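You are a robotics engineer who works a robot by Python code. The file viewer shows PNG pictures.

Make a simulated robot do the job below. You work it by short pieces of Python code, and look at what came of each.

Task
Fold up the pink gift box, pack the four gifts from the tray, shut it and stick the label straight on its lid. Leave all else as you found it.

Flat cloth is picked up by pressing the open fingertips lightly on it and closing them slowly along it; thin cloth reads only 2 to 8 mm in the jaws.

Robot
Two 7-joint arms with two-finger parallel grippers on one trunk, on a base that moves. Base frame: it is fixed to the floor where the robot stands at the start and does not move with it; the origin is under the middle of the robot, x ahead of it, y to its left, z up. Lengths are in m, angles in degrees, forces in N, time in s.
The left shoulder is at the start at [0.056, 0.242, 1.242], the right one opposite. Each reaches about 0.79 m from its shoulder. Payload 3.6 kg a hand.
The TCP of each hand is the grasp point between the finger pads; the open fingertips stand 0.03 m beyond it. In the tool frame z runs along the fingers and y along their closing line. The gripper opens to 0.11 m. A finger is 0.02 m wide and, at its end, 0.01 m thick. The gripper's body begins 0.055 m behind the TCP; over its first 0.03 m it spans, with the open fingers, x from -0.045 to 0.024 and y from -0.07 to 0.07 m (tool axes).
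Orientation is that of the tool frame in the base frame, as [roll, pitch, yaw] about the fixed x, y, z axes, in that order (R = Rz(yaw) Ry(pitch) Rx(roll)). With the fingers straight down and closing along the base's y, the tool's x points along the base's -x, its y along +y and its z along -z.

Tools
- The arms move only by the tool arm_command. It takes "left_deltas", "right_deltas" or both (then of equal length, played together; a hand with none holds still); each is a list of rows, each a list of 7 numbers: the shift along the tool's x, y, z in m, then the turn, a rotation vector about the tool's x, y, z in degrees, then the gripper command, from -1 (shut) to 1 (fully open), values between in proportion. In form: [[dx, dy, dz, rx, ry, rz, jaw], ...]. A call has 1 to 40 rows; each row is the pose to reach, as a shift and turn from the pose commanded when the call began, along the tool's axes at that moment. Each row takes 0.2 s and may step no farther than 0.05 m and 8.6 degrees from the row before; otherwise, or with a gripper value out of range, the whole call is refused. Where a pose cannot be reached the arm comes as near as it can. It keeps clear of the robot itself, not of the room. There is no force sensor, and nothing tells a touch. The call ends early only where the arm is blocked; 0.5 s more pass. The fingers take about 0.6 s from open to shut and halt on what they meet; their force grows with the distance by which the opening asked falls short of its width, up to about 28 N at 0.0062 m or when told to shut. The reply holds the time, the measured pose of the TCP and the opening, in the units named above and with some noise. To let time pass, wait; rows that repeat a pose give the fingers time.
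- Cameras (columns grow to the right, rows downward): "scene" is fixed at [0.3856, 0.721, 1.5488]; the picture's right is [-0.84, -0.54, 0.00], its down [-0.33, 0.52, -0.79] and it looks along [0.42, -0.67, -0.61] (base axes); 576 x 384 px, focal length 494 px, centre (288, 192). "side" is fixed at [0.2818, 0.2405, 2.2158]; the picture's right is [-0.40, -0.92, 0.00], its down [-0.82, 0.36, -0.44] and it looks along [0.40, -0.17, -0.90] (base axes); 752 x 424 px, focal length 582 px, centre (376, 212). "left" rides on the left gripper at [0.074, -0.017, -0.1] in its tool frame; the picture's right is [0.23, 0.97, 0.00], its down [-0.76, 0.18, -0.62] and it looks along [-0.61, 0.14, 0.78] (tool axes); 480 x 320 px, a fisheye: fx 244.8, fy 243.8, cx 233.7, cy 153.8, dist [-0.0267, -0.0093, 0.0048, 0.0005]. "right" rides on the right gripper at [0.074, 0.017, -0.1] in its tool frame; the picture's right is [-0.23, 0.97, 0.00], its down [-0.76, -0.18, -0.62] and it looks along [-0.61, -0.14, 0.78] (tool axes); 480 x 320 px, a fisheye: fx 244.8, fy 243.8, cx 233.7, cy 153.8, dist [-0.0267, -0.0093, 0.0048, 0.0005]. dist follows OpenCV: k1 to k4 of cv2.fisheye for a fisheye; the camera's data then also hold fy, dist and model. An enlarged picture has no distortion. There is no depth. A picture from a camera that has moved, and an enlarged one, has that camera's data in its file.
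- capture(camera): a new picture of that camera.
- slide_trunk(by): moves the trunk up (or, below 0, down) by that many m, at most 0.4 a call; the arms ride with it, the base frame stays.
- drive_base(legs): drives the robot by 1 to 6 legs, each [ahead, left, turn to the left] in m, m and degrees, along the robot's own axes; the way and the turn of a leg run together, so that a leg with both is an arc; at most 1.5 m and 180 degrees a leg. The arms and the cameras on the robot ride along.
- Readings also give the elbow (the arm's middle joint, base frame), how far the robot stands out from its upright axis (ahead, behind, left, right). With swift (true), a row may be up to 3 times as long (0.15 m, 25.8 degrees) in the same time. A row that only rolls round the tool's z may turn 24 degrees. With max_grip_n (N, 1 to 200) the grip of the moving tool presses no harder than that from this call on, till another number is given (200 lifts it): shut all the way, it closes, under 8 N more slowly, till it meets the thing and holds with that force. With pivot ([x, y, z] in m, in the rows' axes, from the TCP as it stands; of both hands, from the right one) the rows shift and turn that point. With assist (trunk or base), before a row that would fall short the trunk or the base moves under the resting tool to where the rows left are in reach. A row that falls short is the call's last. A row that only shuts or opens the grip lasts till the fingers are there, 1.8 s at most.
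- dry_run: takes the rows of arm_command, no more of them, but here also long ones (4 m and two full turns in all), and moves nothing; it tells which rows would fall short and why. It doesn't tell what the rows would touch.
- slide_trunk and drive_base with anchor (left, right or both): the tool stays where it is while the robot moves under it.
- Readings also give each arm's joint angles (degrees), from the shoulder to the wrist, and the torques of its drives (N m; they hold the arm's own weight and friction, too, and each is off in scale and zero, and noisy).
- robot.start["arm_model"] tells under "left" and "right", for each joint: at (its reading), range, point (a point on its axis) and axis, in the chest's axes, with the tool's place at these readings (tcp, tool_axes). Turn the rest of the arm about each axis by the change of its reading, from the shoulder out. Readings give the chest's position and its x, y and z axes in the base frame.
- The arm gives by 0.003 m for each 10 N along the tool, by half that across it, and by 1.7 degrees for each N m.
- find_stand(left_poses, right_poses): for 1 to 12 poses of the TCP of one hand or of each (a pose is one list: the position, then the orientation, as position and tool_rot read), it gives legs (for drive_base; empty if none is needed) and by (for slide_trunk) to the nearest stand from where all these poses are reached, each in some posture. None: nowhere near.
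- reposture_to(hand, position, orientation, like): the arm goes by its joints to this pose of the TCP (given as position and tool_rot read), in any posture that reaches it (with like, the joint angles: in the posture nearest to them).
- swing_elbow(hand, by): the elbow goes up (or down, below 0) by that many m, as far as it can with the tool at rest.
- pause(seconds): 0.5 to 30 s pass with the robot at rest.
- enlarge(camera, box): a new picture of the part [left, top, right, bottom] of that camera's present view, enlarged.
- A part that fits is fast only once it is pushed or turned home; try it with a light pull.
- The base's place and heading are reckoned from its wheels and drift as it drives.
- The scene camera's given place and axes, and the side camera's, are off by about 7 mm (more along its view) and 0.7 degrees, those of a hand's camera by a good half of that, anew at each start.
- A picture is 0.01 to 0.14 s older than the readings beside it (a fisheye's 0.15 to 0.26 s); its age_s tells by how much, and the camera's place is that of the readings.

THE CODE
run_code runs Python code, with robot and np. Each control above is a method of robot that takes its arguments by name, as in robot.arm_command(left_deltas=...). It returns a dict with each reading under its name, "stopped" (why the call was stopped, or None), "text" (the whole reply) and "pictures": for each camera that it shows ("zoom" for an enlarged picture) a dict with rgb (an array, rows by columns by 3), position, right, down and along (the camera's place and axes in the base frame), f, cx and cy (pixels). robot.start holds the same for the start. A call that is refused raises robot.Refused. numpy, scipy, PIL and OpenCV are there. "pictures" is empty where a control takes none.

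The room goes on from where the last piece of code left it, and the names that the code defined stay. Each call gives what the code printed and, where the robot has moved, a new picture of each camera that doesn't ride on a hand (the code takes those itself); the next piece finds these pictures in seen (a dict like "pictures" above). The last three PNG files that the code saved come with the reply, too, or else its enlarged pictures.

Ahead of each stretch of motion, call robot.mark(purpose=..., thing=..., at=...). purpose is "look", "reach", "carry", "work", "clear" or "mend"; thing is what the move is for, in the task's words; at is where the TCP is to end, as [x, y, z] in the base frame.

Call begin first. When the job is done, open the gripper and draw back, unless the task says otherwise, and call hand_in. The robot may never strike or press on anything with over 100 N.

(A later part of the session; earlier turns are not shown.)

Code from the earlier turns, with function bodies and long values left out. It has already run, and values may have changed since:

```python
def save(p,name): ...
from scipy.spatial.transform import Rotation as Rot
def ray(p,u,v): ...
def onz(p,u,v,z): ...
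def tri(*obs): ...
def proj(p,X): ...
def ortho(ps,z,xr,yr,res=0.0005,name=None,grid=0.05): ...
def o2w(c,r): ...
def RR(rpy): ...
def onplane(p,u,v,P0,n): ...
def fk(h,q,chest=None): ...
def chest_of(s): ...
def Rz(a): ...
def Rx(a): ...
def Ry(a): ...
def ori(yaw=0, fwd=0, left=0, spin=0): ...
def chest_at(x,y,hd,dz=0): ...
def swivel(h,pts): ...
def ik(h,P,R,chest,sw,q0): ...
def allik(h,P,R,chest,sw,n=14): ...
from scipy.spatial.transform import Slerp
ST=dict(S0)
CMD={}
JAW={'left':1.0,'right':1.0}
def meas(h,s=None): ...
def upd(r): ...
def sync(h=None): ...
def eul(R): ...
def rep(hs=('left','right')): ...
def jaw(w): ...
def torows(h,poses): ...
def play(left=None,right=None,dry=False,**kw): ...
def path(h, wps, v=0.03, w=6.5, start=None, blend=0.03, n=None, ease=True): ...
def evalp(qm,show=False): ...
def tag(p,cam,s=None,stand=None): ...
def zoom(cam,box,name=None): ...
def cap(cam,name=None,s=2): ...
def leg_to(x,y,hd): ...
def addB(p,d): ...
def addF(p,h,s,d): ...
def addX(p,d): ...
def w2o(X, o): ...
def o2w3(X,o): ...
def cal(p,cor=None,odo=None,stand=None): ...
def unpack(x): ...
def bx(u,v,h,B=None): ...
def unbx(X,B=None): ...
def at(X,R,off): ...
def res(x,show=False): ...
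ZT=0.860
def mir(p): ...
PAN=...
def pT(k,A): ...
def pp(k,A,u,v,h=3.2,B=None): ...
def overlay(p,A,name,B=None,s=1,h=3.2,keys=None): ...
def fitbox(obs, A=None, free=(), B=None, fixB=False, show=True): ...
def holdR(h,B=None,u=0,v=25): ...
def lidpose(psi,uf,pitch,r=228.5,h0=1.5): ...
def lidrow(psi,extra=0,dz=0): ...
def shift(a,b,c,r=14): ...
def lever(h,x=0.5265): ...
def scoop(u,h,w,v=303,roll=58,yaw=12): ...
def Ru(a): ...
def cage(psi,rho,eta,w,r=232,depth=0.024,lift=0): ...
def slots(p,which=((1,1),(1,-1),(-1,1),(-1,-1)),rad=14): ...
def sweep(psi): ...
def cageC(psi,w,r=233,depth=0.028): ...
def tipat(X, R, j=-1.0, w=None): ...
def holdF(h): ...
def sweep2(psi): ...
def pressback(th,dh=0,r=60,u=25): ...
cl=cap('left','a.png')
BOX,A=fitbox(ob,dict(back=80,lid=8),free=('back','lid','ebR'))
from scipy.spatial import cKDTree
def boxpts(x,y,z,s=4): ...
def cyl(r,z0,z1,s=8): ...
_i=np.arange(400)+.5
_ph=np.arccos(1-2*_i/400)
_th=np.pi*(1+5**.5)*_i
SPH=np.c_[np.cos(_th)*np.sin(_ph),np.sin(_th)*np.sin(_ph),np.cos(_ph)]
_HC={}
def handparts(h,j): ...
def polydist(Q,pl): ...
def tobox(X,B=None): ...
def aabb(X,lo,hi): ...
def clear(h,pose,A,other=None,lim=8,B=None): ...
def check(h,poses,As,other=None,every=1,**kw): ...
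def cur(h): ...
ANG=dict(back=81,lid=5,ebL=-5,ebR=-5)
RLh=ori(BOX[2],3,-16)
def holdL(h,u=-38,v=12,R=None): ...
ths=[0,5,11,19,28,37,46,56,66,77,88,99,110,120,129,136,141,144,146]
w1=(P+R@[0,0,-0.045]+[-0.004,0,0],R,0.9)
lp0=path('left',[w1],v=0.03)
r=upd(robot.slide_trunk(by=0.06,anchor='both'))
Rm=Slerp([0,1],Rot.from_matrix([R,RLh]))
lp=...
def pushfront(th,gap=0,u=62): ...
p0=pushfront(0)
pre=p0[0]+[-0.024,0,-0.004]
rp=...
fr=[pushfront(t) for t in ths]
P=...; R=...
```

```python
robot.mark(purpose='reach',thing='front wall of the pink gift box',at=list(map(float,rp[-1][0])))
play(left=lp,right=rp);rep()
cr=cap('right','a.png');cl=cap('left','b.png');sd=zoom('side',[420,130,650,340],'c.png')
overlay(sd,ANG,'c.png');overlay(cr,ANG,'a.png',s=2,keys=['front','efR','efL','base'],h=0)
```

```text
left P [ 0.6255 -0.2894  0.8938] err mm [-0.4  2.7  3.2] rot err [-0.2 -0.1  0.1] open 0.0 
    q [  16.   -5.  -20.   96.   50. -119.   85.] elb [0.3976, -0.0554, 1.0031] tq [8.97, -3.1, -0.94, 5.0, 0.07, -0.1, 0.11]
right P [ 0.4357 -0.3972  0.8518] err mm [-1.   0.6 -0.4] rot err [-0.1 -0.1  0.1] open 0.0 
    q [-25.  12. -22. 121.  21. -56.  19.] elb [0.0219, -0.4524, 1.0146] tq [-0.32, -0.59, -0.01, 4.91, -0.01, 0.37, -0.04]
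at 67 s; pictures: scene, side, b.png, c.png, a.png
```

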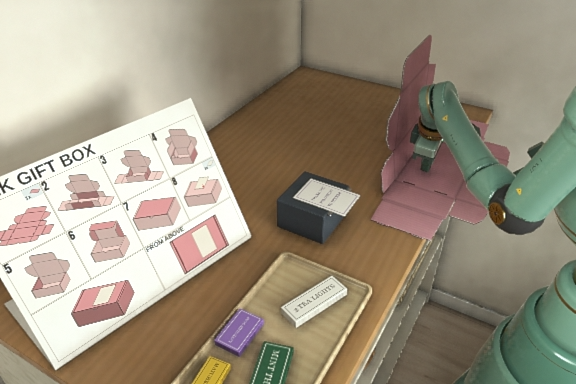

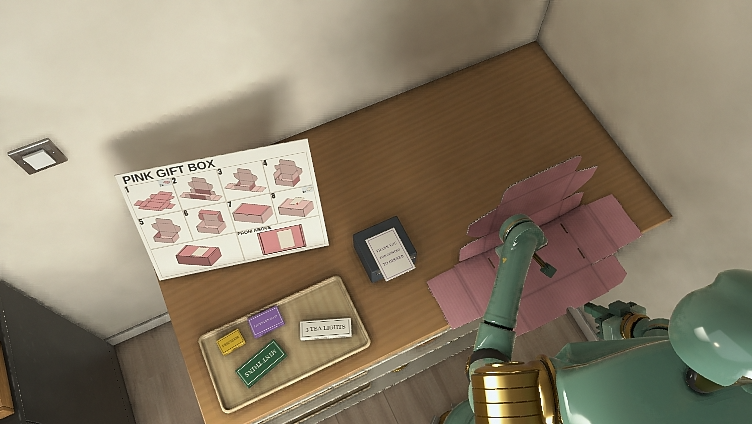

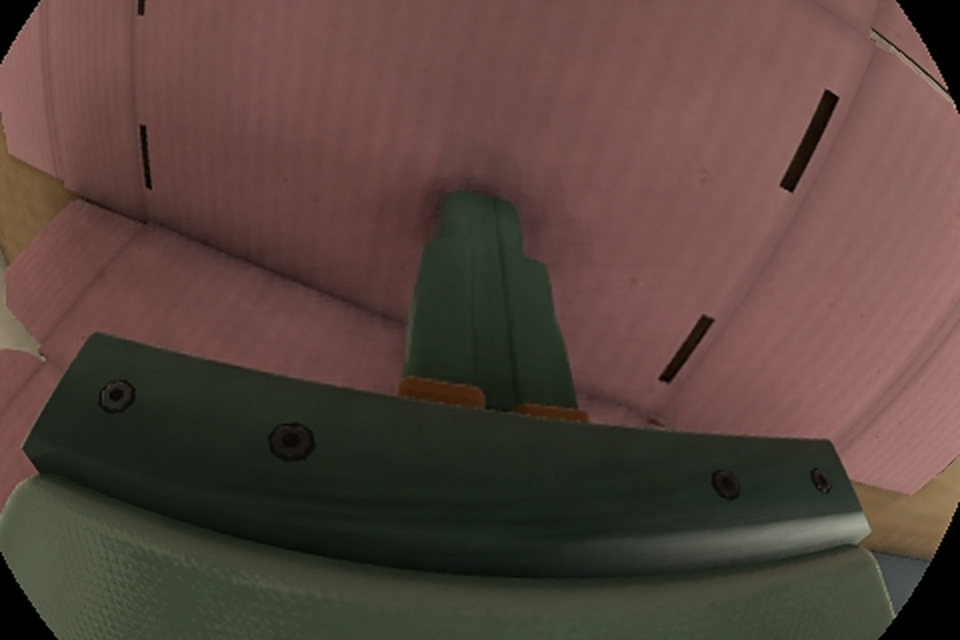

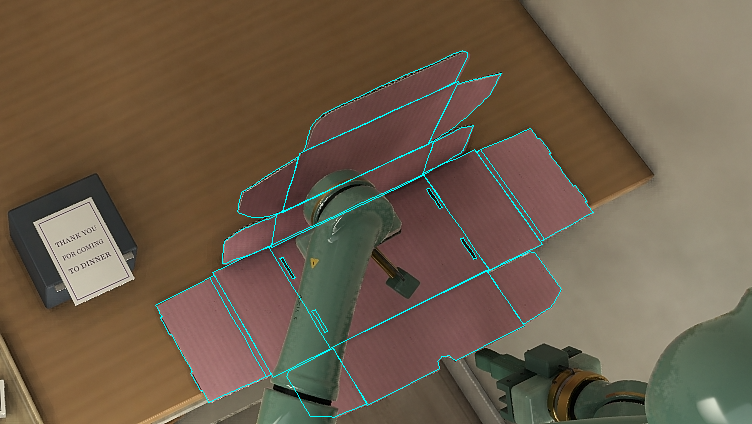

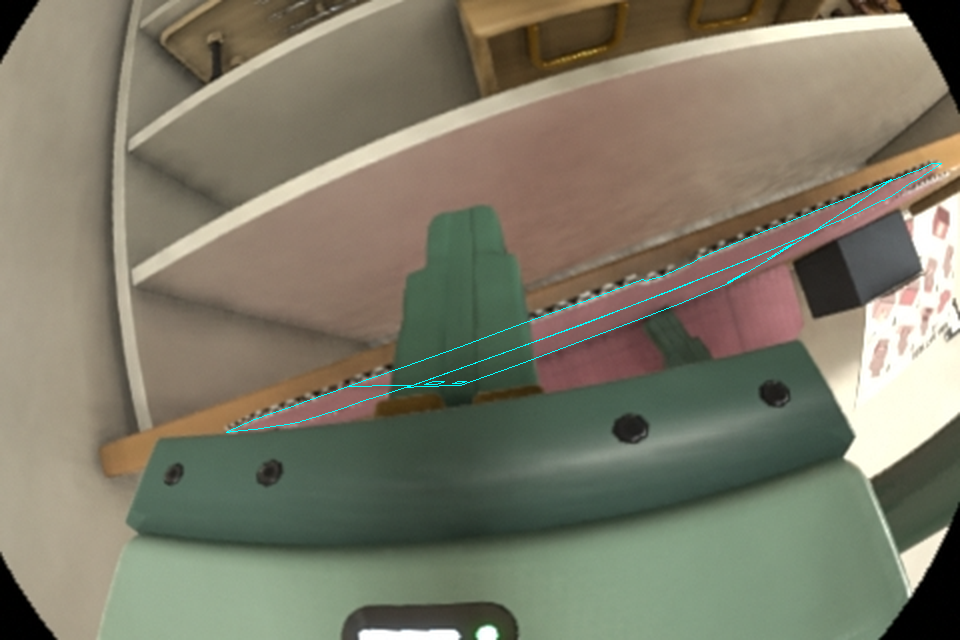

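```python
robot.mark(purpose='work',thing='front wall of the pink gift box',at=list(map(float,fr[-1][0])))
play(left=[holdL(-3)],right=fr);rep()
cr=cap('right','a.png');cl=cap('left','b.png');sd=zoom('side',[420,130,650,340],'c.png')
A=dict(ANG,front=143);overlay(sd,A,'c.png');overlay(cl,A,'b.png',s=2,keys=['front','efR','efL','base'])
```

```text
left P [ 0.6269 -0.2901  0.8941] err mm [1. 2. 5.] rot err [-0.5 -0.4  0.1] open 0.0 
    q [  16.   -4.  -20.   96.   50. -118.   85.] elb [0.3989, -0.0545, 1.0046] tq [6.53, -2.15, -2.2, 3.61, 0.33, -0.47, -0.02]
right P [ 0.563  -0.3945  0.9232] err mm [-2.   2.4  4.1] rot err [ 0.1 -0.4  0.2] open 0.0 
    q [   6.   -3.  -22.  112.   40. -104.   35.] elb [0.1998, -0.4316, 0.9942] tq [8.08, -1.82, 0.48, 2.86, -0.49, -0.05, 0.04]
at 71 s; pictures: scene, side, a.png, c.png, b.png
```

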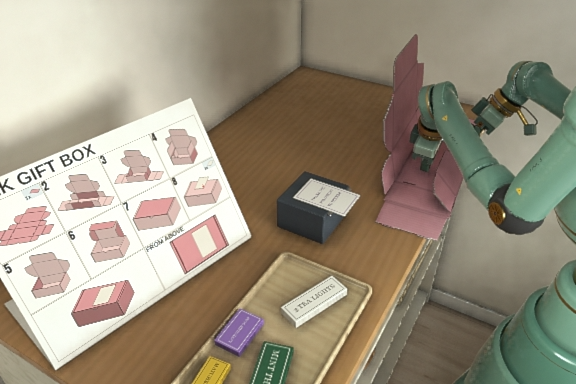

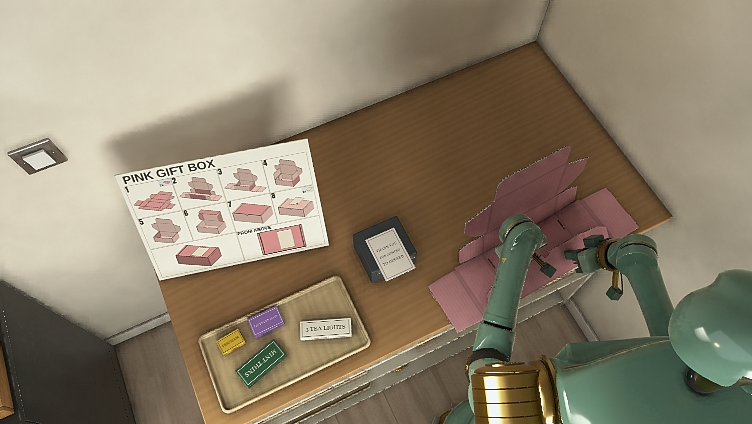

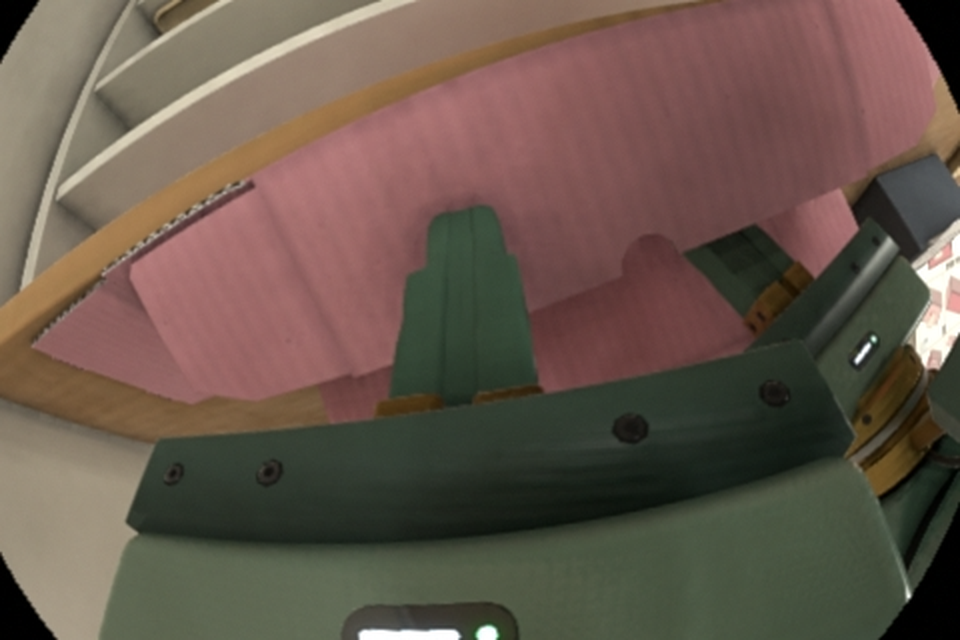

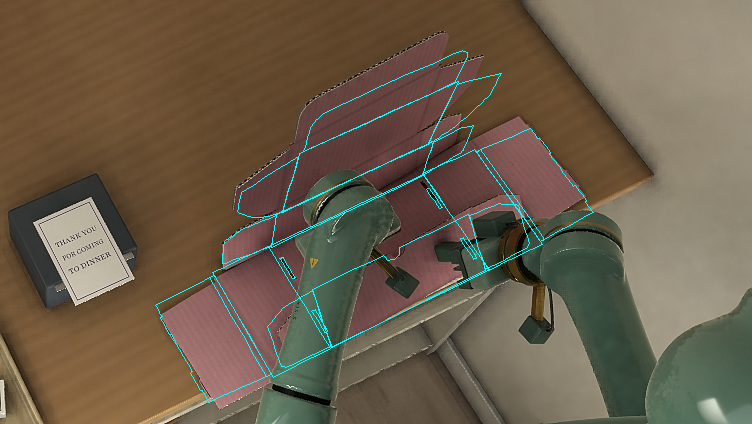

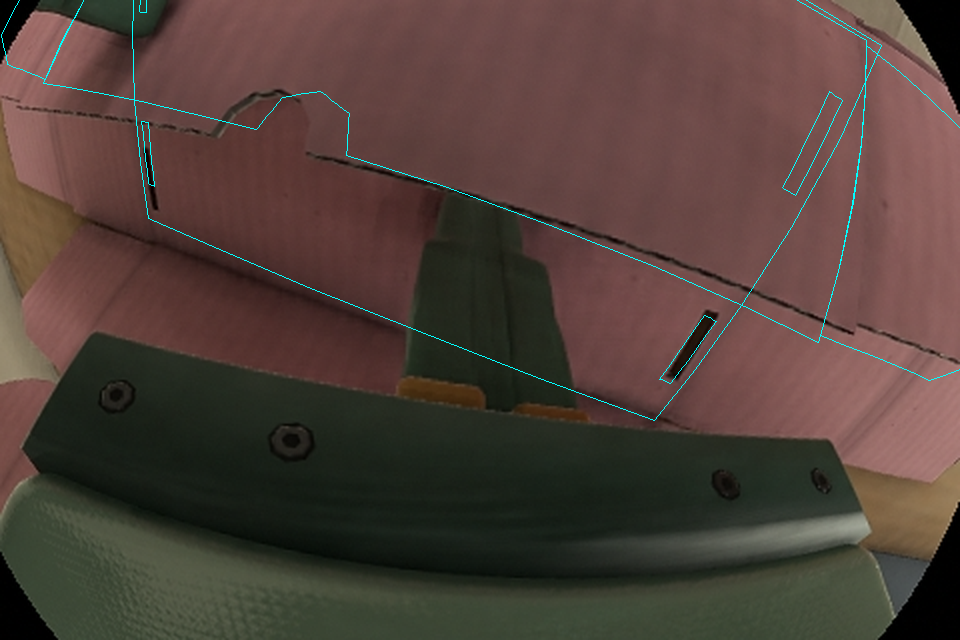

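```python
ob=[(sd,'inL',(-274,65.5),(160,313)),(sd,'inL',(-274,-65.5),(221,409)),(sd,'inR',(274,65.5),(521,117)),(sd,'base',(106.7,37.6),(429,190.5)),(cl,'base',(-106.7,37.6),(346.5,172)),(cl,'inL',(-274,65.5),(466,240.5)) ][:5]
ob+=[(cl,'front',(11,-149,0),(109,66)),(cl,'front',(-11,-149,0),(153,76)),(cl,'front',(-110.1,-149,0),(427,164.5)),(cr,'front',(110.1,-149,0),(177,188)),(cr,'front',(11,-149,0),(311,137)),(cr,'efR',(176.9,-131.3,0),(100,199)),(cr,'inR',(274,-65.5),(17,173)),(sd,'wR',(170.7,257),(484,58)),(sd,'ebR',(176.9,131.3),(462,116))]
BOX,A=fitbox(ob,dict(ANG,front=140,efR=-5),free=('front','efR','back','lid'))
A['efL']=A['efR'];overlay(sd,A,'c.png');overlay(cr,A,'a.png',s=2,keys=['front','efR','efL','inR'],h=0)
P,R=meas('left');print('L tip',unbx(P+R@[0,0,0.03]))
```

```text
box [ 0.6121 -0.3314  5.8135] {'front': 135.6, 'efR': -5.9, 'back': 80.2, 'lid': 1.2} res [-0.3  2.8 -1.8  0.3 -3.6 -2.1 -0.9  0.1 -0.9  1.1 -1.1 -0.2 -0.3 -0.4 -0.5  0.3 -0.  -1.3  0.  -1.5 -4.8 -0.8 -2.1 -0.4  0.3 -0.3  0.4 -0.5]
L tip [-31.0037  20.1508   5.3831]
at 71 s; pictures: c.png, a.png
```

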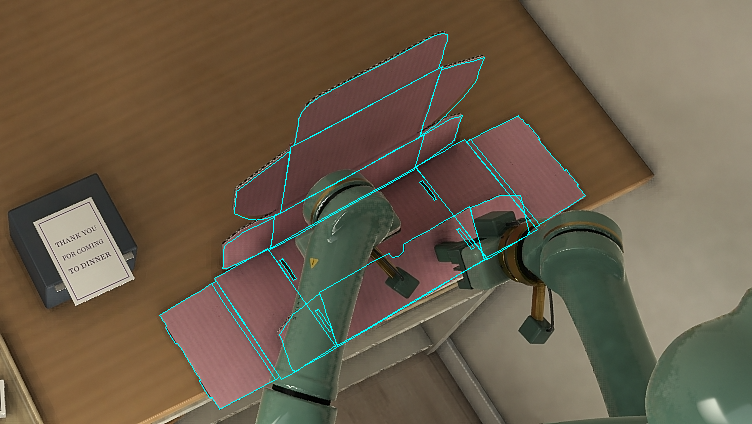

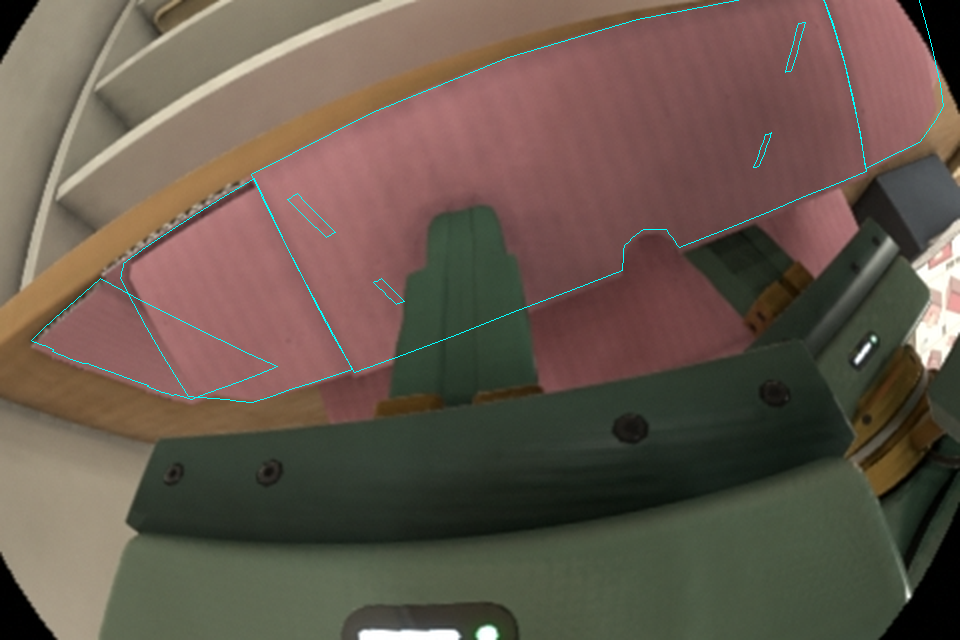

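```python
def pf2(th,dz=0):
    R=ori(BOX[2],26,8);X=pp('front',dict(front=th),50,-71.8-65,0)+[0,0,dz/1000];return at(X,R,[-0.01,0,0.03]),R,-1.0
P,R=CMD['right']
rows=[(P+[-0.003,0,0.008],R,-1.0),pf2(130),pf2(135),pf2(140),pf2(144),pf2(145,-3),pf2(145,-5)]
check('right',rows[-1:],dict(ANG,front=145),cur('left'),lim=3)
play(right=rows);rep()
cr=cap('right','a.png');cl=cap('left','b.png');sd=zoom('side',[420,130,650,340],'c.png')
A=dict(ANG,front=144,efR=-10,efL=-10);overlay(sd,A,'c.png');overlay(cl,A,'b.png',s=2,keys=['front','efR','efL','base'],h=0);overlay(cr,A,'a.png',s=2,keys=['front','efR','efL','inR'],h=0)
```

```text
r 0 {'f+/front': -1.6, 'f-/front': -1.6}
left P [ 0.6266 -0.2889  0.893 ] err mm [0.7 3.2 3.9] rot err [-0.3 -0.2  0.1] open 0.0 
    q [  16.   -4.  -20.   96.   50. -118.   85.] elb [0.3989, -0.0545, 1.0046] tq [7.27, -3.66, -1.9, 3.95, 0.42, -0.24, 0.16]
right P [ 0.5757 -0.3873  0.9212] err mm [-0.4  1.2  3.6] rot err [ 0.2 -0.7 -0. ] open 0.0 
    q [  10.   -3.  -24.  108.   42. -107.   36.] elb [0.2188, -0.4382, 0.9936] tq [3.44, -2.44, -1.12, 1.69, 0.2, -0.36, 0.0]
at 73 s; pictures: scene, side, c.png, b.png, a.png
```

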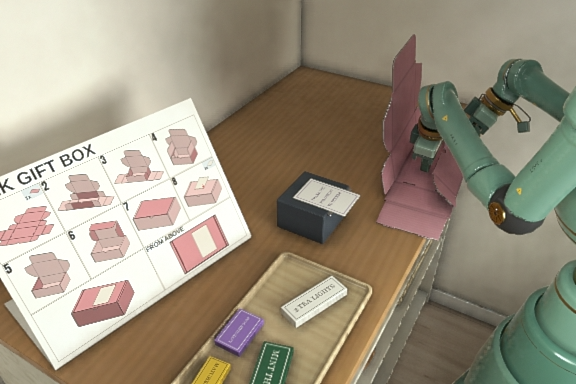

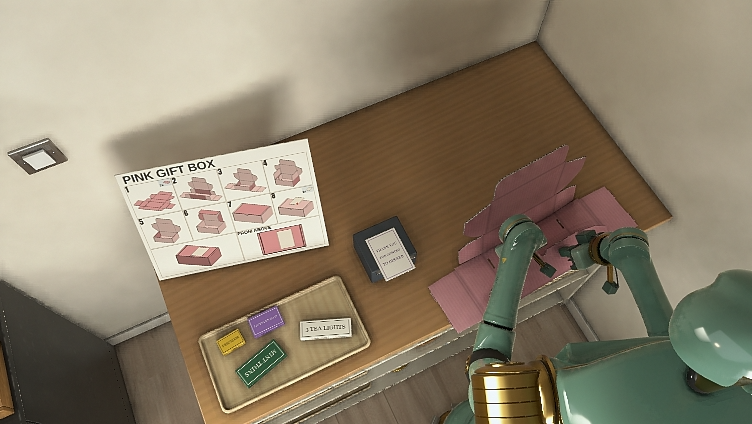

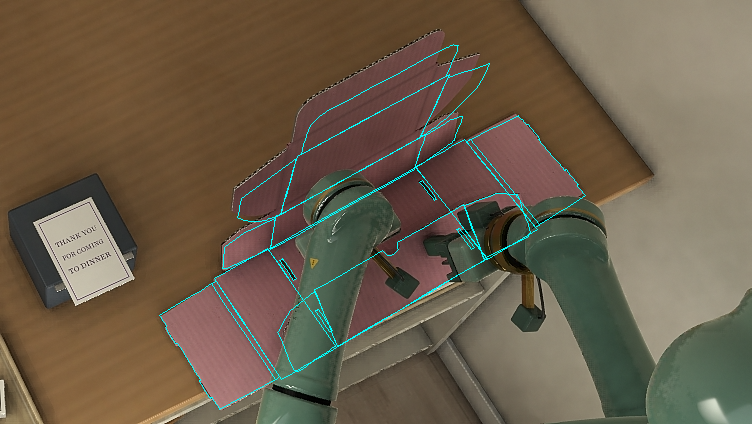

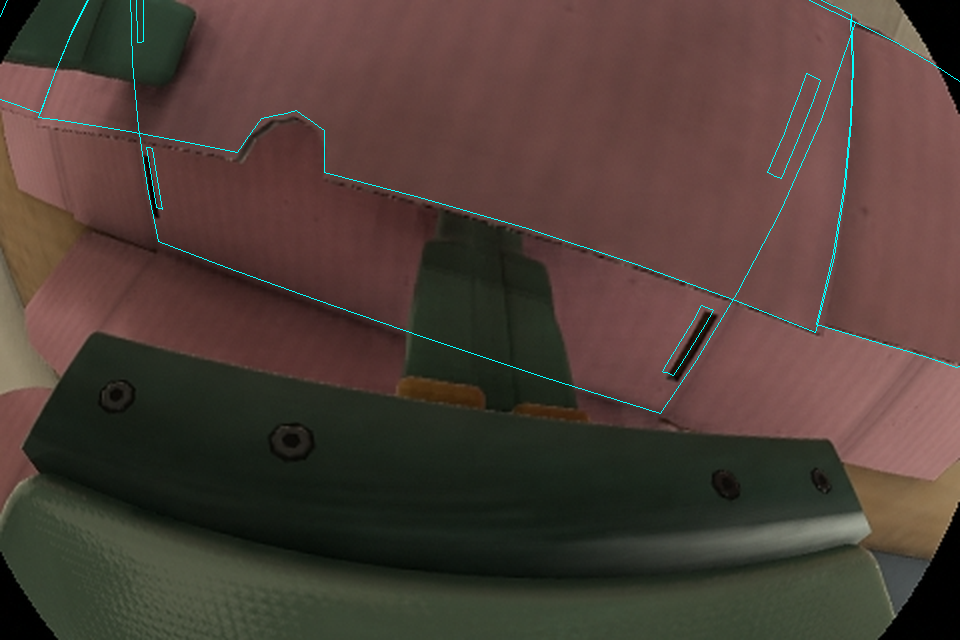

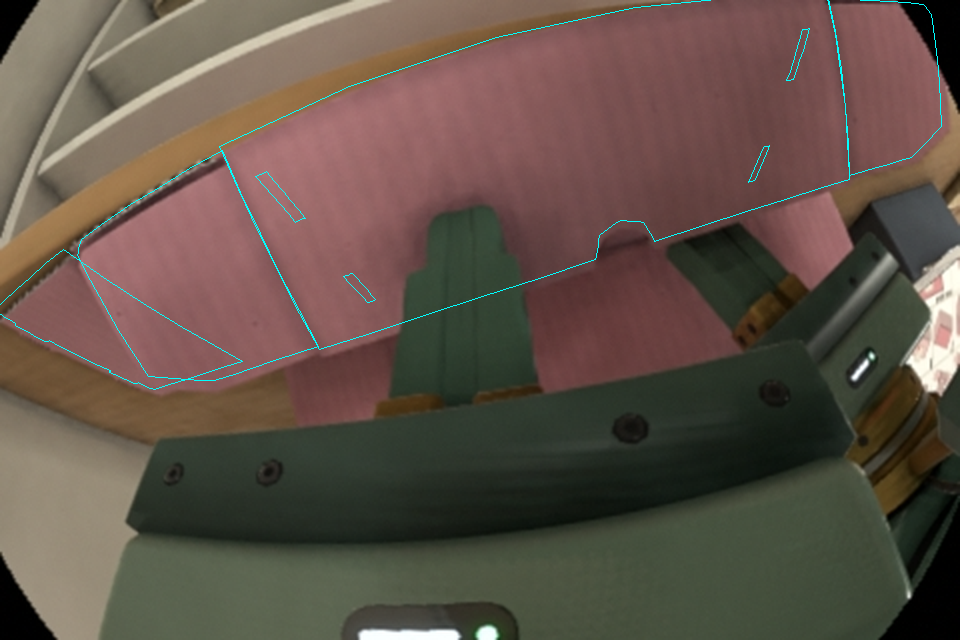

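```python
ANG.update(back=79,lid=1,front=84,efL=-6,efR=-6)
def touch(h,k,A,R,u,v,j=-1.0,gap=0.0,B=None,side=-1):
    # shut fingertips' middle over point (u,v) of panel k, moved along its normal till the fingers just meet its outer (side -1) or inner face
    Rk,t=pT(k,A);X=pp(k,A,u,v,1.6,B);n=pp(k,A,u,v,1001.6,B)-X;P=at(X,R,[0,0,0.03])
    hp=handparts(h,j);pts=np.r_[hp['f+'],hp['f-']];Q=(tobox(P+pts@R.T,B)-t)@Rk
    Q0=Q.copy();Q0[:,2]=1.6;m=polydist(Q0,PAN[k][3])<0.5
    s=(Q[m,2].max()+gap) if side<0 else (Q[m,2].min()-3.2-gap)
    return P-n*s/1000,R,j
# left: the corner it presses with stays put while the hand leans over
Pl_,Rl_=CMD['left'];cs=[np.array([x,y,0.03]) for x in(-.01,.01) for y in(-.01,.01)];cL=min(cs,key=lambda c:(Rl_@c)[2]);XL=Pl_+Rl_@cL
dB=np.array([-0.026,0.008,0])
RL2=ori(BOX[2],3,-34)
lp=[cur('left')]*5+[(at(XL+dB*s+[0,0,-0.0005],Rs,cL),Rs,-1.0) for s,Rs in zip(np.linspace(0,1,8)[1:],Slerp([0,1],Rot.from_matrix([Rl_,RL2]))(np.linspace(0,1,8)[1:]).as_matrix())]
B4=BOX+[-0.021,0.006,0]
RV0=ori(B4[2],0,4)
e0=touch('right','efR',ANG,RV0,157,-71.8-18,gap=12,B=B4)
P,R=CMD['right']
rp=path('right',[(pushfront(122,4,50)[0]+[0,0,0.004],R),(pushfront(95,8,60)[0],ori(BOX[2],22,8)),(bx(120,-135,85,B4),ori(B4[2],10,5)),(e0[0]+[-0.012,0,0.0],RV0)],v=0.025,blend=0.012,n=len(lp))
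check('right',rp[4:],ANG,lp[4:],B=B4);check('left',lp[-1:],ANG,B=B4)
play(left=lp,right=rp,dry=True)
```

```text
r 0 {'f+/front': -1.5, 'f-/front': -1.6}
l 0 {'f+/base': -1.6, 'f+/table': 0.0, 'f-/base': -1.1, 'f-/table': 2.1}
every row is in reach
at 73 s; pictures: scene, side
```

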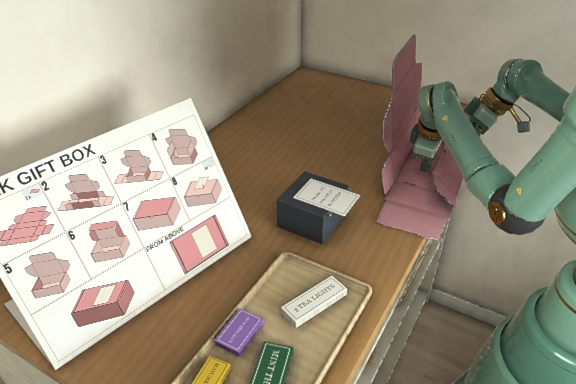

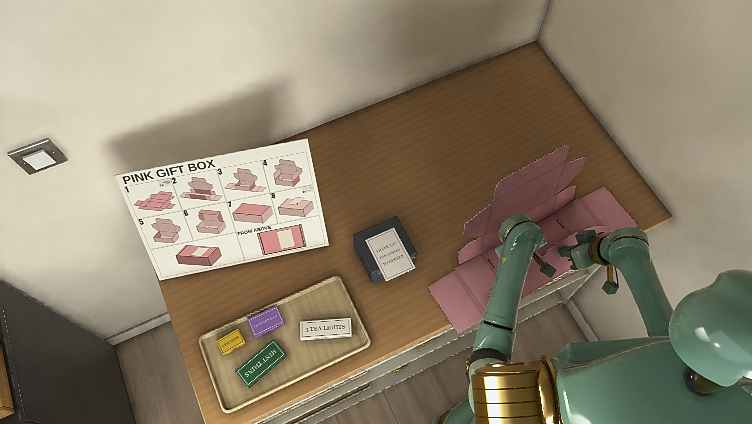

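```python
robot.mark(purpose='reach',thing='right front ear of the pink gift box',at=list(map(float,rp[-1][0])))
play(left=lp,right=rp);rep()
cr=cap('right','a.png');cl=cap('left','b.png');sd=zoom('side',[420,130,650,340],'c.png')
BOX=B4.copy();overlay(sd,ANG,'c.png');overlay(cr,ANG,'a.png',s=2,h=0)
```

```text
left P [ 0.6011 -0.2711  0.8919] err mm [2.2 2.5 4.5] rot err [-0.4 -0.6  0.1] open 0.0 
    q [  4.   1. -15. 108.  54. -98.  74.] elb [0.346, 0.0005, 0.9886] tq [4.1, -1.93, -1.97, 3.78, 0.09, -0.75, 0.07]
right P [ 0.4852 -0.4895  0.9075] err mm [-2.2  1.8  1.7] rot err [ 0.2  0.1 -0.1] open 0.0 
    q [  10.   -2.   -9.  110.   75. -161.   57.] elb [0.2186, -0.4521, 0.9907] tq [9.95, -2.49, 0.27, 4.22, 0.0, -0.28, 0.04]
at 76 s; pictures: scene, side, b.png, c.png, a.png
```

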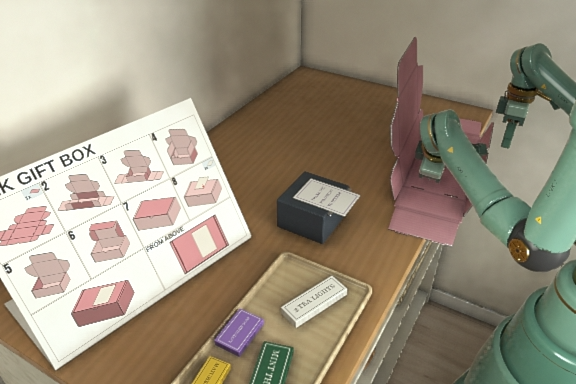

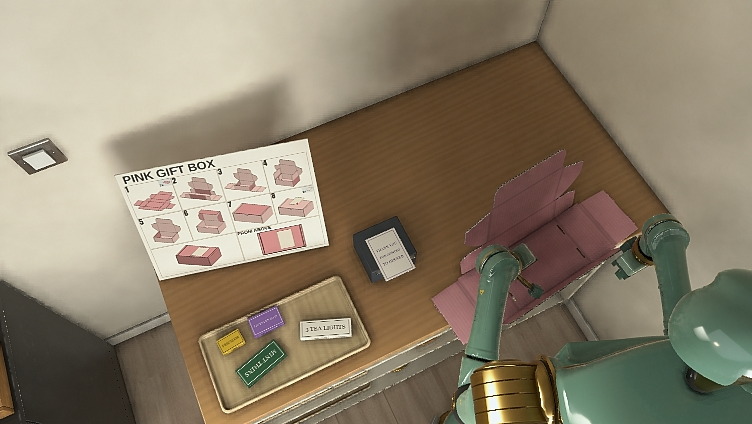

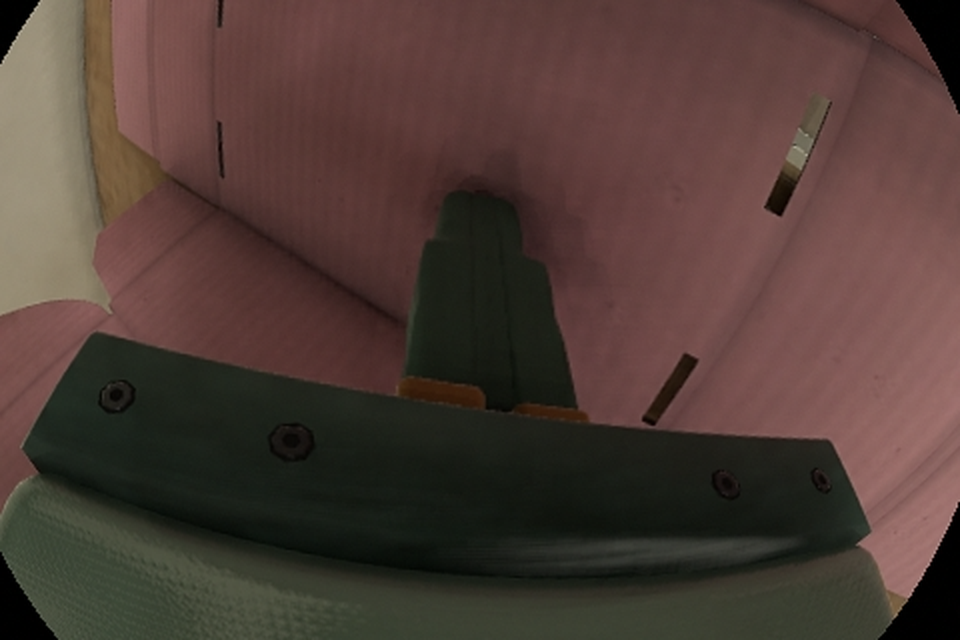

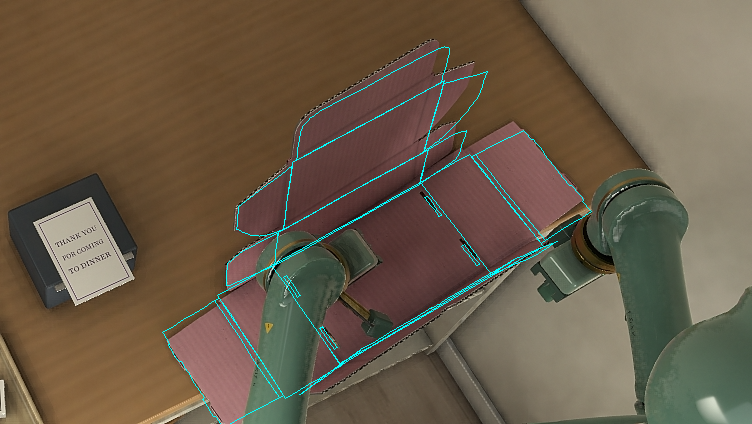

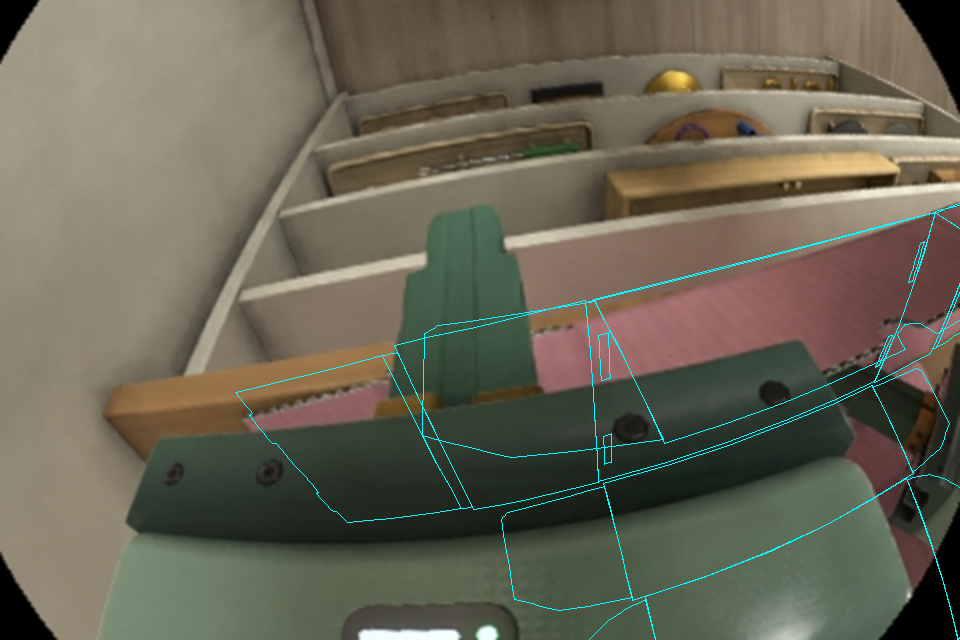

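```python
sa=zoom('side',[510,140,660,260],'a.png');sb=zoom('side',[425,240,600,350],'b.png');sc_=zoom('scene',[385,90,535,250],'c.png')
```

```text
at 76 s; pictures: a.png, b.png, c.png
```

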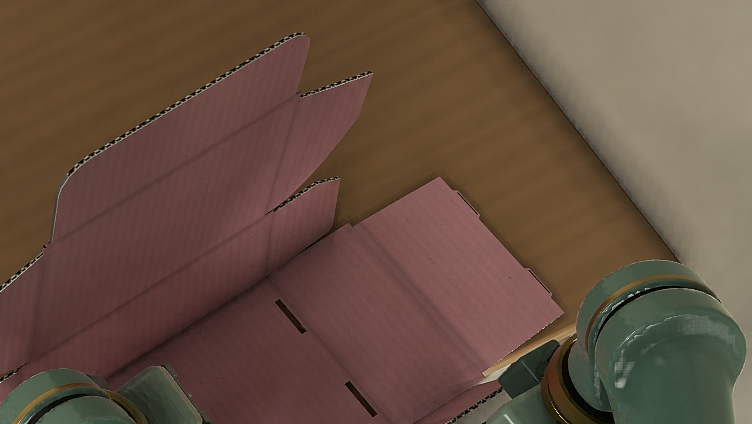

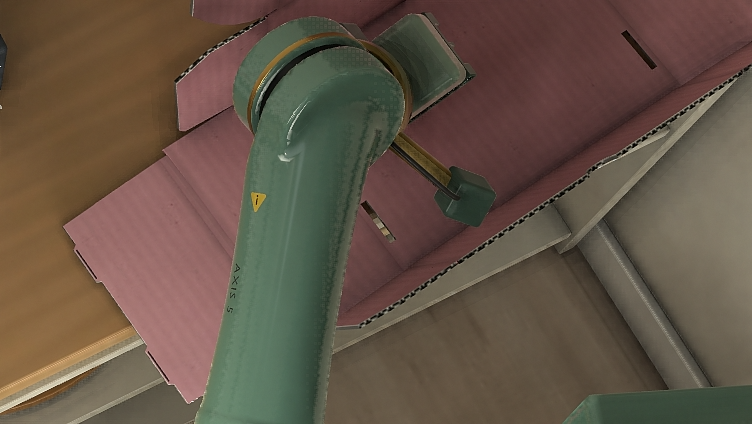

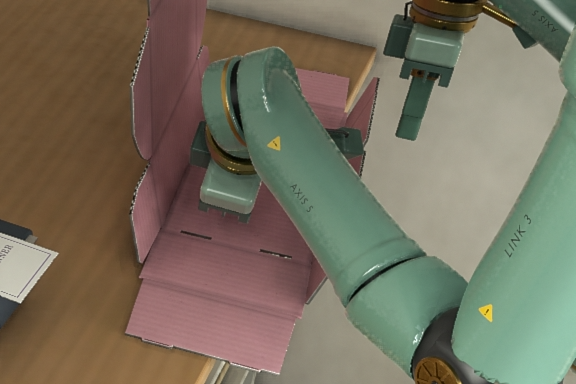

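```python
ob=[(sa,'inR',(274,65.5),(440,177)),(sa,'inR',(274,-65.5),(564,314)),(sa,'base',(106.7,37.6),(291,316.5)),(sa,'base',(106.7,-37.6),(361.5,399)),(sa,'ebR',(176.9,131.3),(339,180)),(sa,'wR',(170.7,257),(373,74)),(sa,'lid',(102.4,288),(298,94)),(sa,'lid',(-102.4,288),(44,246)),
(sb,'inL',(-274,65.5),(64,226)),(sb,'inL',(-274,-65.5),(189,402)),(sb,'base',(-106.7,-37.6),(379,221)),(sb,'ebL',(-176.9,131.3),(177,83)),(sb,'front',(-110.1,-149),(358,324)),(sb,'front',(-11,-149),(592,166)),(sb,'front',(11,-149),(643,133)),
(sc_,'inL',(-274,65.5),(125,332)),(sc_,'inL',(-274,-65.5),(281,373)),(sc_,'base',(-106.7,37.6),(196,235)),(sc_,'base',(-106.7,-37.6),(276,253)),(sc_,'efR',(176.9,-131.3),(377,78)),(cr,'front',(-11,-149,0),(441,161))][:-1]
BOX,A=fitbox(ob,ANG,free=('back','lid','front','efR','ebR','ebL'))
A['efL']=A['efR'];overlay(sb,A,'a.png');overlay(cr,A,'b.png',s=2,h=0);overlay(sc_,A,'c.png')
P,R=meas('left');print('L tip',unbx(P+R@[0,0,0.03]))
```

```text
box [ 0.5946 -0.3268  8.6895] {'back': 79.6, 'lid': -2.7, 'front': 77.5, 'efR': -6.8, 'ebR': -8.7, 'ebL': -8.8} res [  0.6  -0.8   0.8  -1.5   0.4  -0.2  -0.1  -0.3   0.7  -1.2  -0.1   0.    0.8  -1.6  -0.4   0.6  -0.4   0.1  -0.6   0.8  -0.3   0.1   0.2  -0.2  58.3 -42.6
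  -5.6   1.  -20.    9.9   0.6   0.8  -1.1   1.1   0.6  -0.1   0.2   0.8   0.   -0. ]
L tip [-37.0887  15.8617   7.2101]
at 76 s; pictures: a.png, b.png, c.png
```

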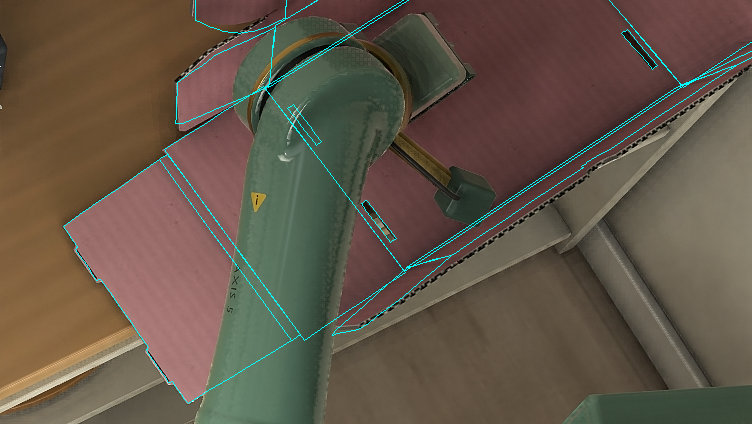

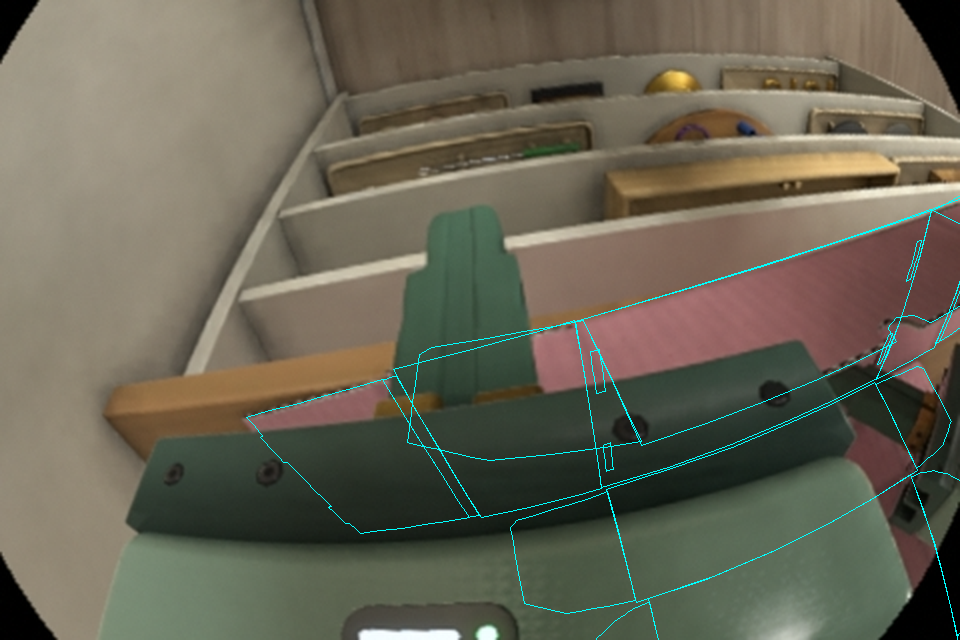

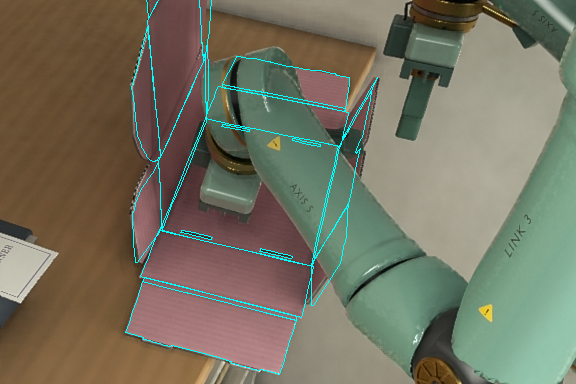

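```python
ANG.update(back=78.5,lid=-1.5,front=76,efL=-5,efR=-5,ebL=-7,ebR=-7)
def earpose(h,k,A,R,d,hz,gap=0,j=-1.0):
    s=1 if k[-1]=='R' else -1;f=1 if k[1]=='b' else -1
    h0=unbx(pp(k,A,s*(110.1+d),f*(71.8+10),1.6))[2];h1=unbx(pp(k,A,s*(110.1+d),f*(71.8+40),1.6))[2]
    r=10+30*(hz-h0)/(h1-h0)
    return touch(h,k,A,R,s*(110.1+d),f*(71.8+r),j,gap)
RV0=ori(BOX[2],0,4)
phs=[-5,8,22,38,54,70,86,102,118,132,144,154,160,163]
Af=[dict(ANG,efR=p,front=np.interp(p,[-5,20,70,120],[78,90,88,73])) for p in phs]
ef=[earpose('right','efR',a,RV0,47,15) for a in Af]
check('right',ef,Af,cur('left'),every=2,lim=6)
print([unbx(p[0]+p[1]@[0,0,0.03]).round() for p in ef[::3]])
best=[]
for spin in(0,45,90):
  for lf in(20,28,35):
    for fw in(0,12,24):
        R=ori(BOX[2],fw,lf,spin);p=earpose('right','ebR',ANG,R,60,22)
        c=clear('right',p,ANG,lim=30);c={k:v for k,v in c.items() if not(k[0]=='f' and k.split('/')[1] in('ebR','table','sideR','spR','inR'))}
        best.append((min(c.values()) if c else 30,spin,lf,fw,min(c,key=c.get) if c else ''))
for b_ in sorted(best,reverse=True)[:10]: print(b_)
```

```text
r 0 {'f+/efR': 0.3, 'f-/efR': 0.3}
r 2 {'f+/efR': -0.0, 'f-/efR': 4.5}
r 4 {'f+/efR': 0.0}
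r 6 {'f+/efR': -0.0}
r 8 {'f+/efR': -0.0}
r 10 {'f+/efR': 0.0, 'f-/efR': 5.7}
r 12 {'f+/efR': -0.0, 'f-/efR': 3.2}
r 13 {'f+/efR': -0.0, 'f-/efR': 2.7}
[array([ 155., -102.,   10.]), array([158., -57.,  15.]), array([128., -27.,  15.]), array([ 90., -30.,  18.]), array([ 71., -47.,  19.])]
(20.3, 45, 35, 12, 'body/wR')
(19.7, 90, 35, 0, 'body/wR')
(19.6, 90, 35, 24, 'body/wR')
(19.6, 90, 35, 12, 'body/wR')
(19.3, 45, 35, 24, 'body/wR')
(18.0, 45, 35, 0, 'body/wR')
(9.1, 45, 28, 12, 'body/wR')
(8.1, 45, 28, 24, 'body/wR')
(7.7, 90, 28, 0, 'body/wR')
(7.6, 90, 28, 24, 'body/wR')
at 76 s; pictures: none, as the robot has not moved
```

```python
def Rear(p):
    t=np.clip((p-10)/75,0,1);return ori(BOX[2],8*(1-t)+2*t,33*(1-t)+4*t,45*(1-t))
phb=[-7,4,16,28,40,52,64,76,90,104,118,132,144,154,160,163]
Ab=[dict(ANG,efR=83,ebR=p,back=np.interp(p,[-7,16,64,120],[79,88,87,74])) for p in phb]
eb=[earpose('right','ebR',a,Rear(p),np.interp(p,[10,70],[56,47]),np.interp(p,[10,70],[20,13])) for a,p in zip(Ab,phb)]
def filt(h,poses,As,other,skip,lim=10,every=1):
    for i,p in enumerate(poses):
        if i%every and i!=len(poses)-1: continue
        c=clear(h,p,As[min(i,len(As)-1)] if isinstance(As,list) else As,other,lim=lim)
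        c={k:v for k,v in c.items() if not(k[0]=='f' and k.split('/')[1] in skip)}
        if c: print(h[0],i,c)
filt('right',eb,Ab,cur('left'),('ebR',));print('wall pushed forward');filt('right',eb[:9],[dict(a,back=97) for a in Ab],cur('left'),('ebR',))
Rs=eb[0][1];Rmid=Slerp([0,1],Rot.from_matrix([RV0,Rs]))
def tipP(u,v,h,R,j=-1.0): return at(bx(u,v,h),R,[0,0,0.03]),R,j
t0=unbx(eb[0][0]+Rs@[0,0,0.03]);print(t0)
tr=path('right',[tipP(72,-15,20,RV0),tipP(95,20,22,Rmid(.1).as_matrix()),tipP(175,38,24,Rmid(.6).as_matrix()),tipP(200,62,24,Rs),tipP(199,t0[1]+4,22,Rs),tipP(t0[0]+3,t0[1]+7,21,Rs)],start=ef[-1],v=0.03,w=8,blend=0.008)
print(len(tr));filt('right',tr,dict(ANG,efR=83),cur('left'),(),lim=6)
ap=path('right',[(ef[0][0]+[-0.004,0,0.003],RV0)],v=0.02,ease=False)
play(right=ap+ef+tr+eb,dry=True)
```

```text
r 0 {'f+/table': 9.7, 'f-/table': 6.7}
r 1 {'f-/table': 9.9}
r 2 {'f-/sideR': 8.3}
r 3 {'f-/sideR': 7.8, 'body/wR': 7.6}
r 4 {'f-/sideR': 7.5, 'body/wR': 3.9}
r 5 {'f+/sideR': 9.8, 'f-/sideR': 7.3, 'body/wR': 3.7}
r 6 {'f+/sideR': 9.1, 'f-/sideR': 7.2, 'body/wR': 4.2}
r 7 {'f+/sideR': 8.9, 'f-/sideR': 7.6, 'body/wR': 9.6}
r 8 {'f+/sideR': 9.5, 'f-/sideR': 8.8}
r 9 {'f-/sideR': 9.5}
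r 15 {'body/lid': 8.6}
wall pushed forward
r 0 {'f+/table': 9.7, 'f-/table': 6.7, 'body/wR': 7.9}
r 1 {'f-/table': 9.9, 'body/wR': 5.5}
r 2 {'f-/sideR': 8.3}
r 3 {'f-/sideR': 7.8, 'body/wR': 8.9}
r 4 {'f-/sideR': 7.5, 'body/wR': 3.8, 'wrist/wR': 3.5}
r 5 {'f+/sideR': 9.8, 'f-/sideR': 7.3, 'body/wR': -0.2, 'wrist/wR': 0.6}
r 6 {'f+/sideR': 9.1, 'f-/sideR': 7.2, 'body/wR': -1.5, 'wrist/wR': -0.8}
r 7 {'f+/sideR': 8.9, 'f-/sideR': 7.6, 'body/wR': -1.6, 'wrist/lid': 5.6, 'wrist/flap': 7.6, 'wrist/wR': 0.1}
r 8 {'f+/sideR': 9.5, 'f-/sideR': 8.8, 'body/lid': 8.3, 'body/wR': -1.0, 'wrist/lid': -0.8, 'wrist/flap': -1.2, 'wrist/wR': -1.5}
[162.0942 111.0168  14.4237]
13
r 8 {'wrist/wall': 17.4}
r 9 {'wrist/wall': 18.6}
right hand would fall short: row 14, 15, 16 (row 14: the arm is stretched; short by 0.044 m and 1.0 degrees; another posture of the arm reaches the last pose; with assist the robot looks for a place from which the rows are in reach)
at 76 s; pictures: scene, side
```

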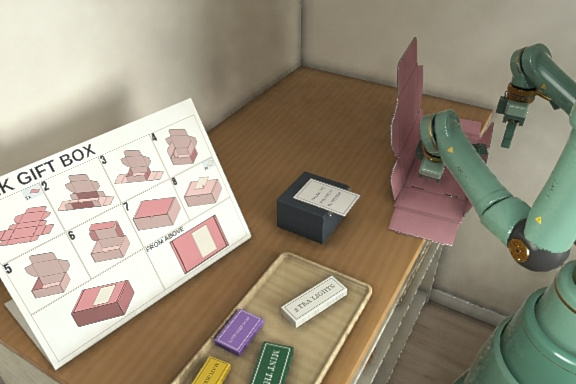

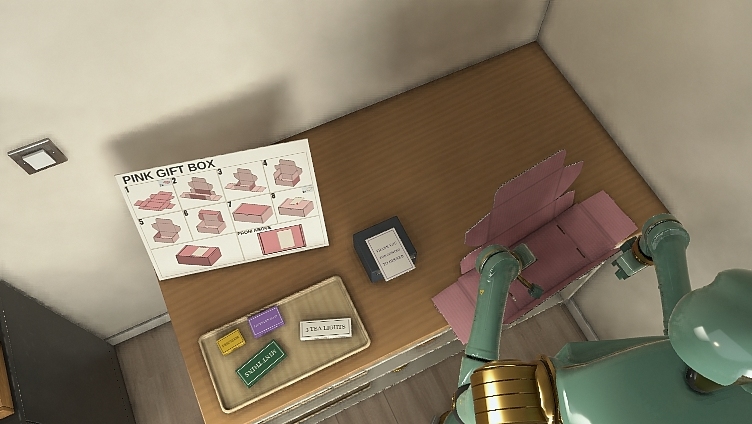

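```python
def Rear(p):
    return ori(BOX[2],np.interp(p,[60,150],[25,14]),np.interp(p,[30,115],[35,6]),np.interp(p,[0,70],[40,0]))
eb=[earpose('right','ebR',a,Rear(p),np.interp(p,[10,70],[54,47]),np.interp(p,[10,70],[21,15])) for a,p in zip(Ab,phb)]
SK=('ebR','table','sideR','base','spR','inR')
filt('right',eb,Ab,cur('left'),SK);print('wall pushed forward');filt('right',eb[:10],[dict(a,back=97) for a in Ab],cur('left'),SK)
print([round(float(unbx(p[0]+p[1]@min(cs,key=lambda c:(p[1]@c)[2]))[2]),1) for p in eb])
Rs=eb[0][1];Rmid=Slerp([0,1],Rot.from_matrix([RV0,Rs]))
t0=unbx(eb[0][0]+Rs@[0,0,0.03]);print(t0)
tr=path('right',[tipP(72,-15,20,RV0),tipP(95,20,22,Rmid(.1).as_matrix()),tipP(175,38,24,Rmid(.6).as_matrix()),tipP(200,62,24,Rs),tipP(199,t0[1]+4,22,Rs),tipP(t0[0]+3,t0[1]+6,21,Rs)],start=ef[-1],v=0.03,w=8,blend=0.008)
print(len(tr));filt('right',tr,dict(ANG,efR=83),cur('left'),(),lim=6)
play(right=ap+ef+tr+eb,dry=True)
print(max(np.degrees(Rot.from_matrix(a[1].T@b[1]).magnitude()) for a,b in zip(eb,eb[1:])))
```

```text
wall pushed forward
r 0 {'body/wR': 2.4}
r 1 {'body/wR': 7.9}
[4.1, 8.6, 10.4, 9.1, 8.5, 8.0, 7.5, 7.7, 9.0, 10.6, 12.6, 13.8, 14.6, 14.9, 14.9, 14.8]
[158.3147 125.3091  12.635 ]
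14
r 8 {'wrist/wall': 16.5}
r 9 {'wrist/wall': 12.1}
r 10 {'wrist/wall': 16.7}
r 13 {'f+/ebR': 4.4}
right hand would fall short: row 14 (row 14: the arm is stretched; short by 0.004 m and 0.0 degrees; another posture of the arm reaches the last pose; with assist the robot looks for a place from which the rows are in reach)
6.857142857142865
at 76 s; pictures: scene, side
```

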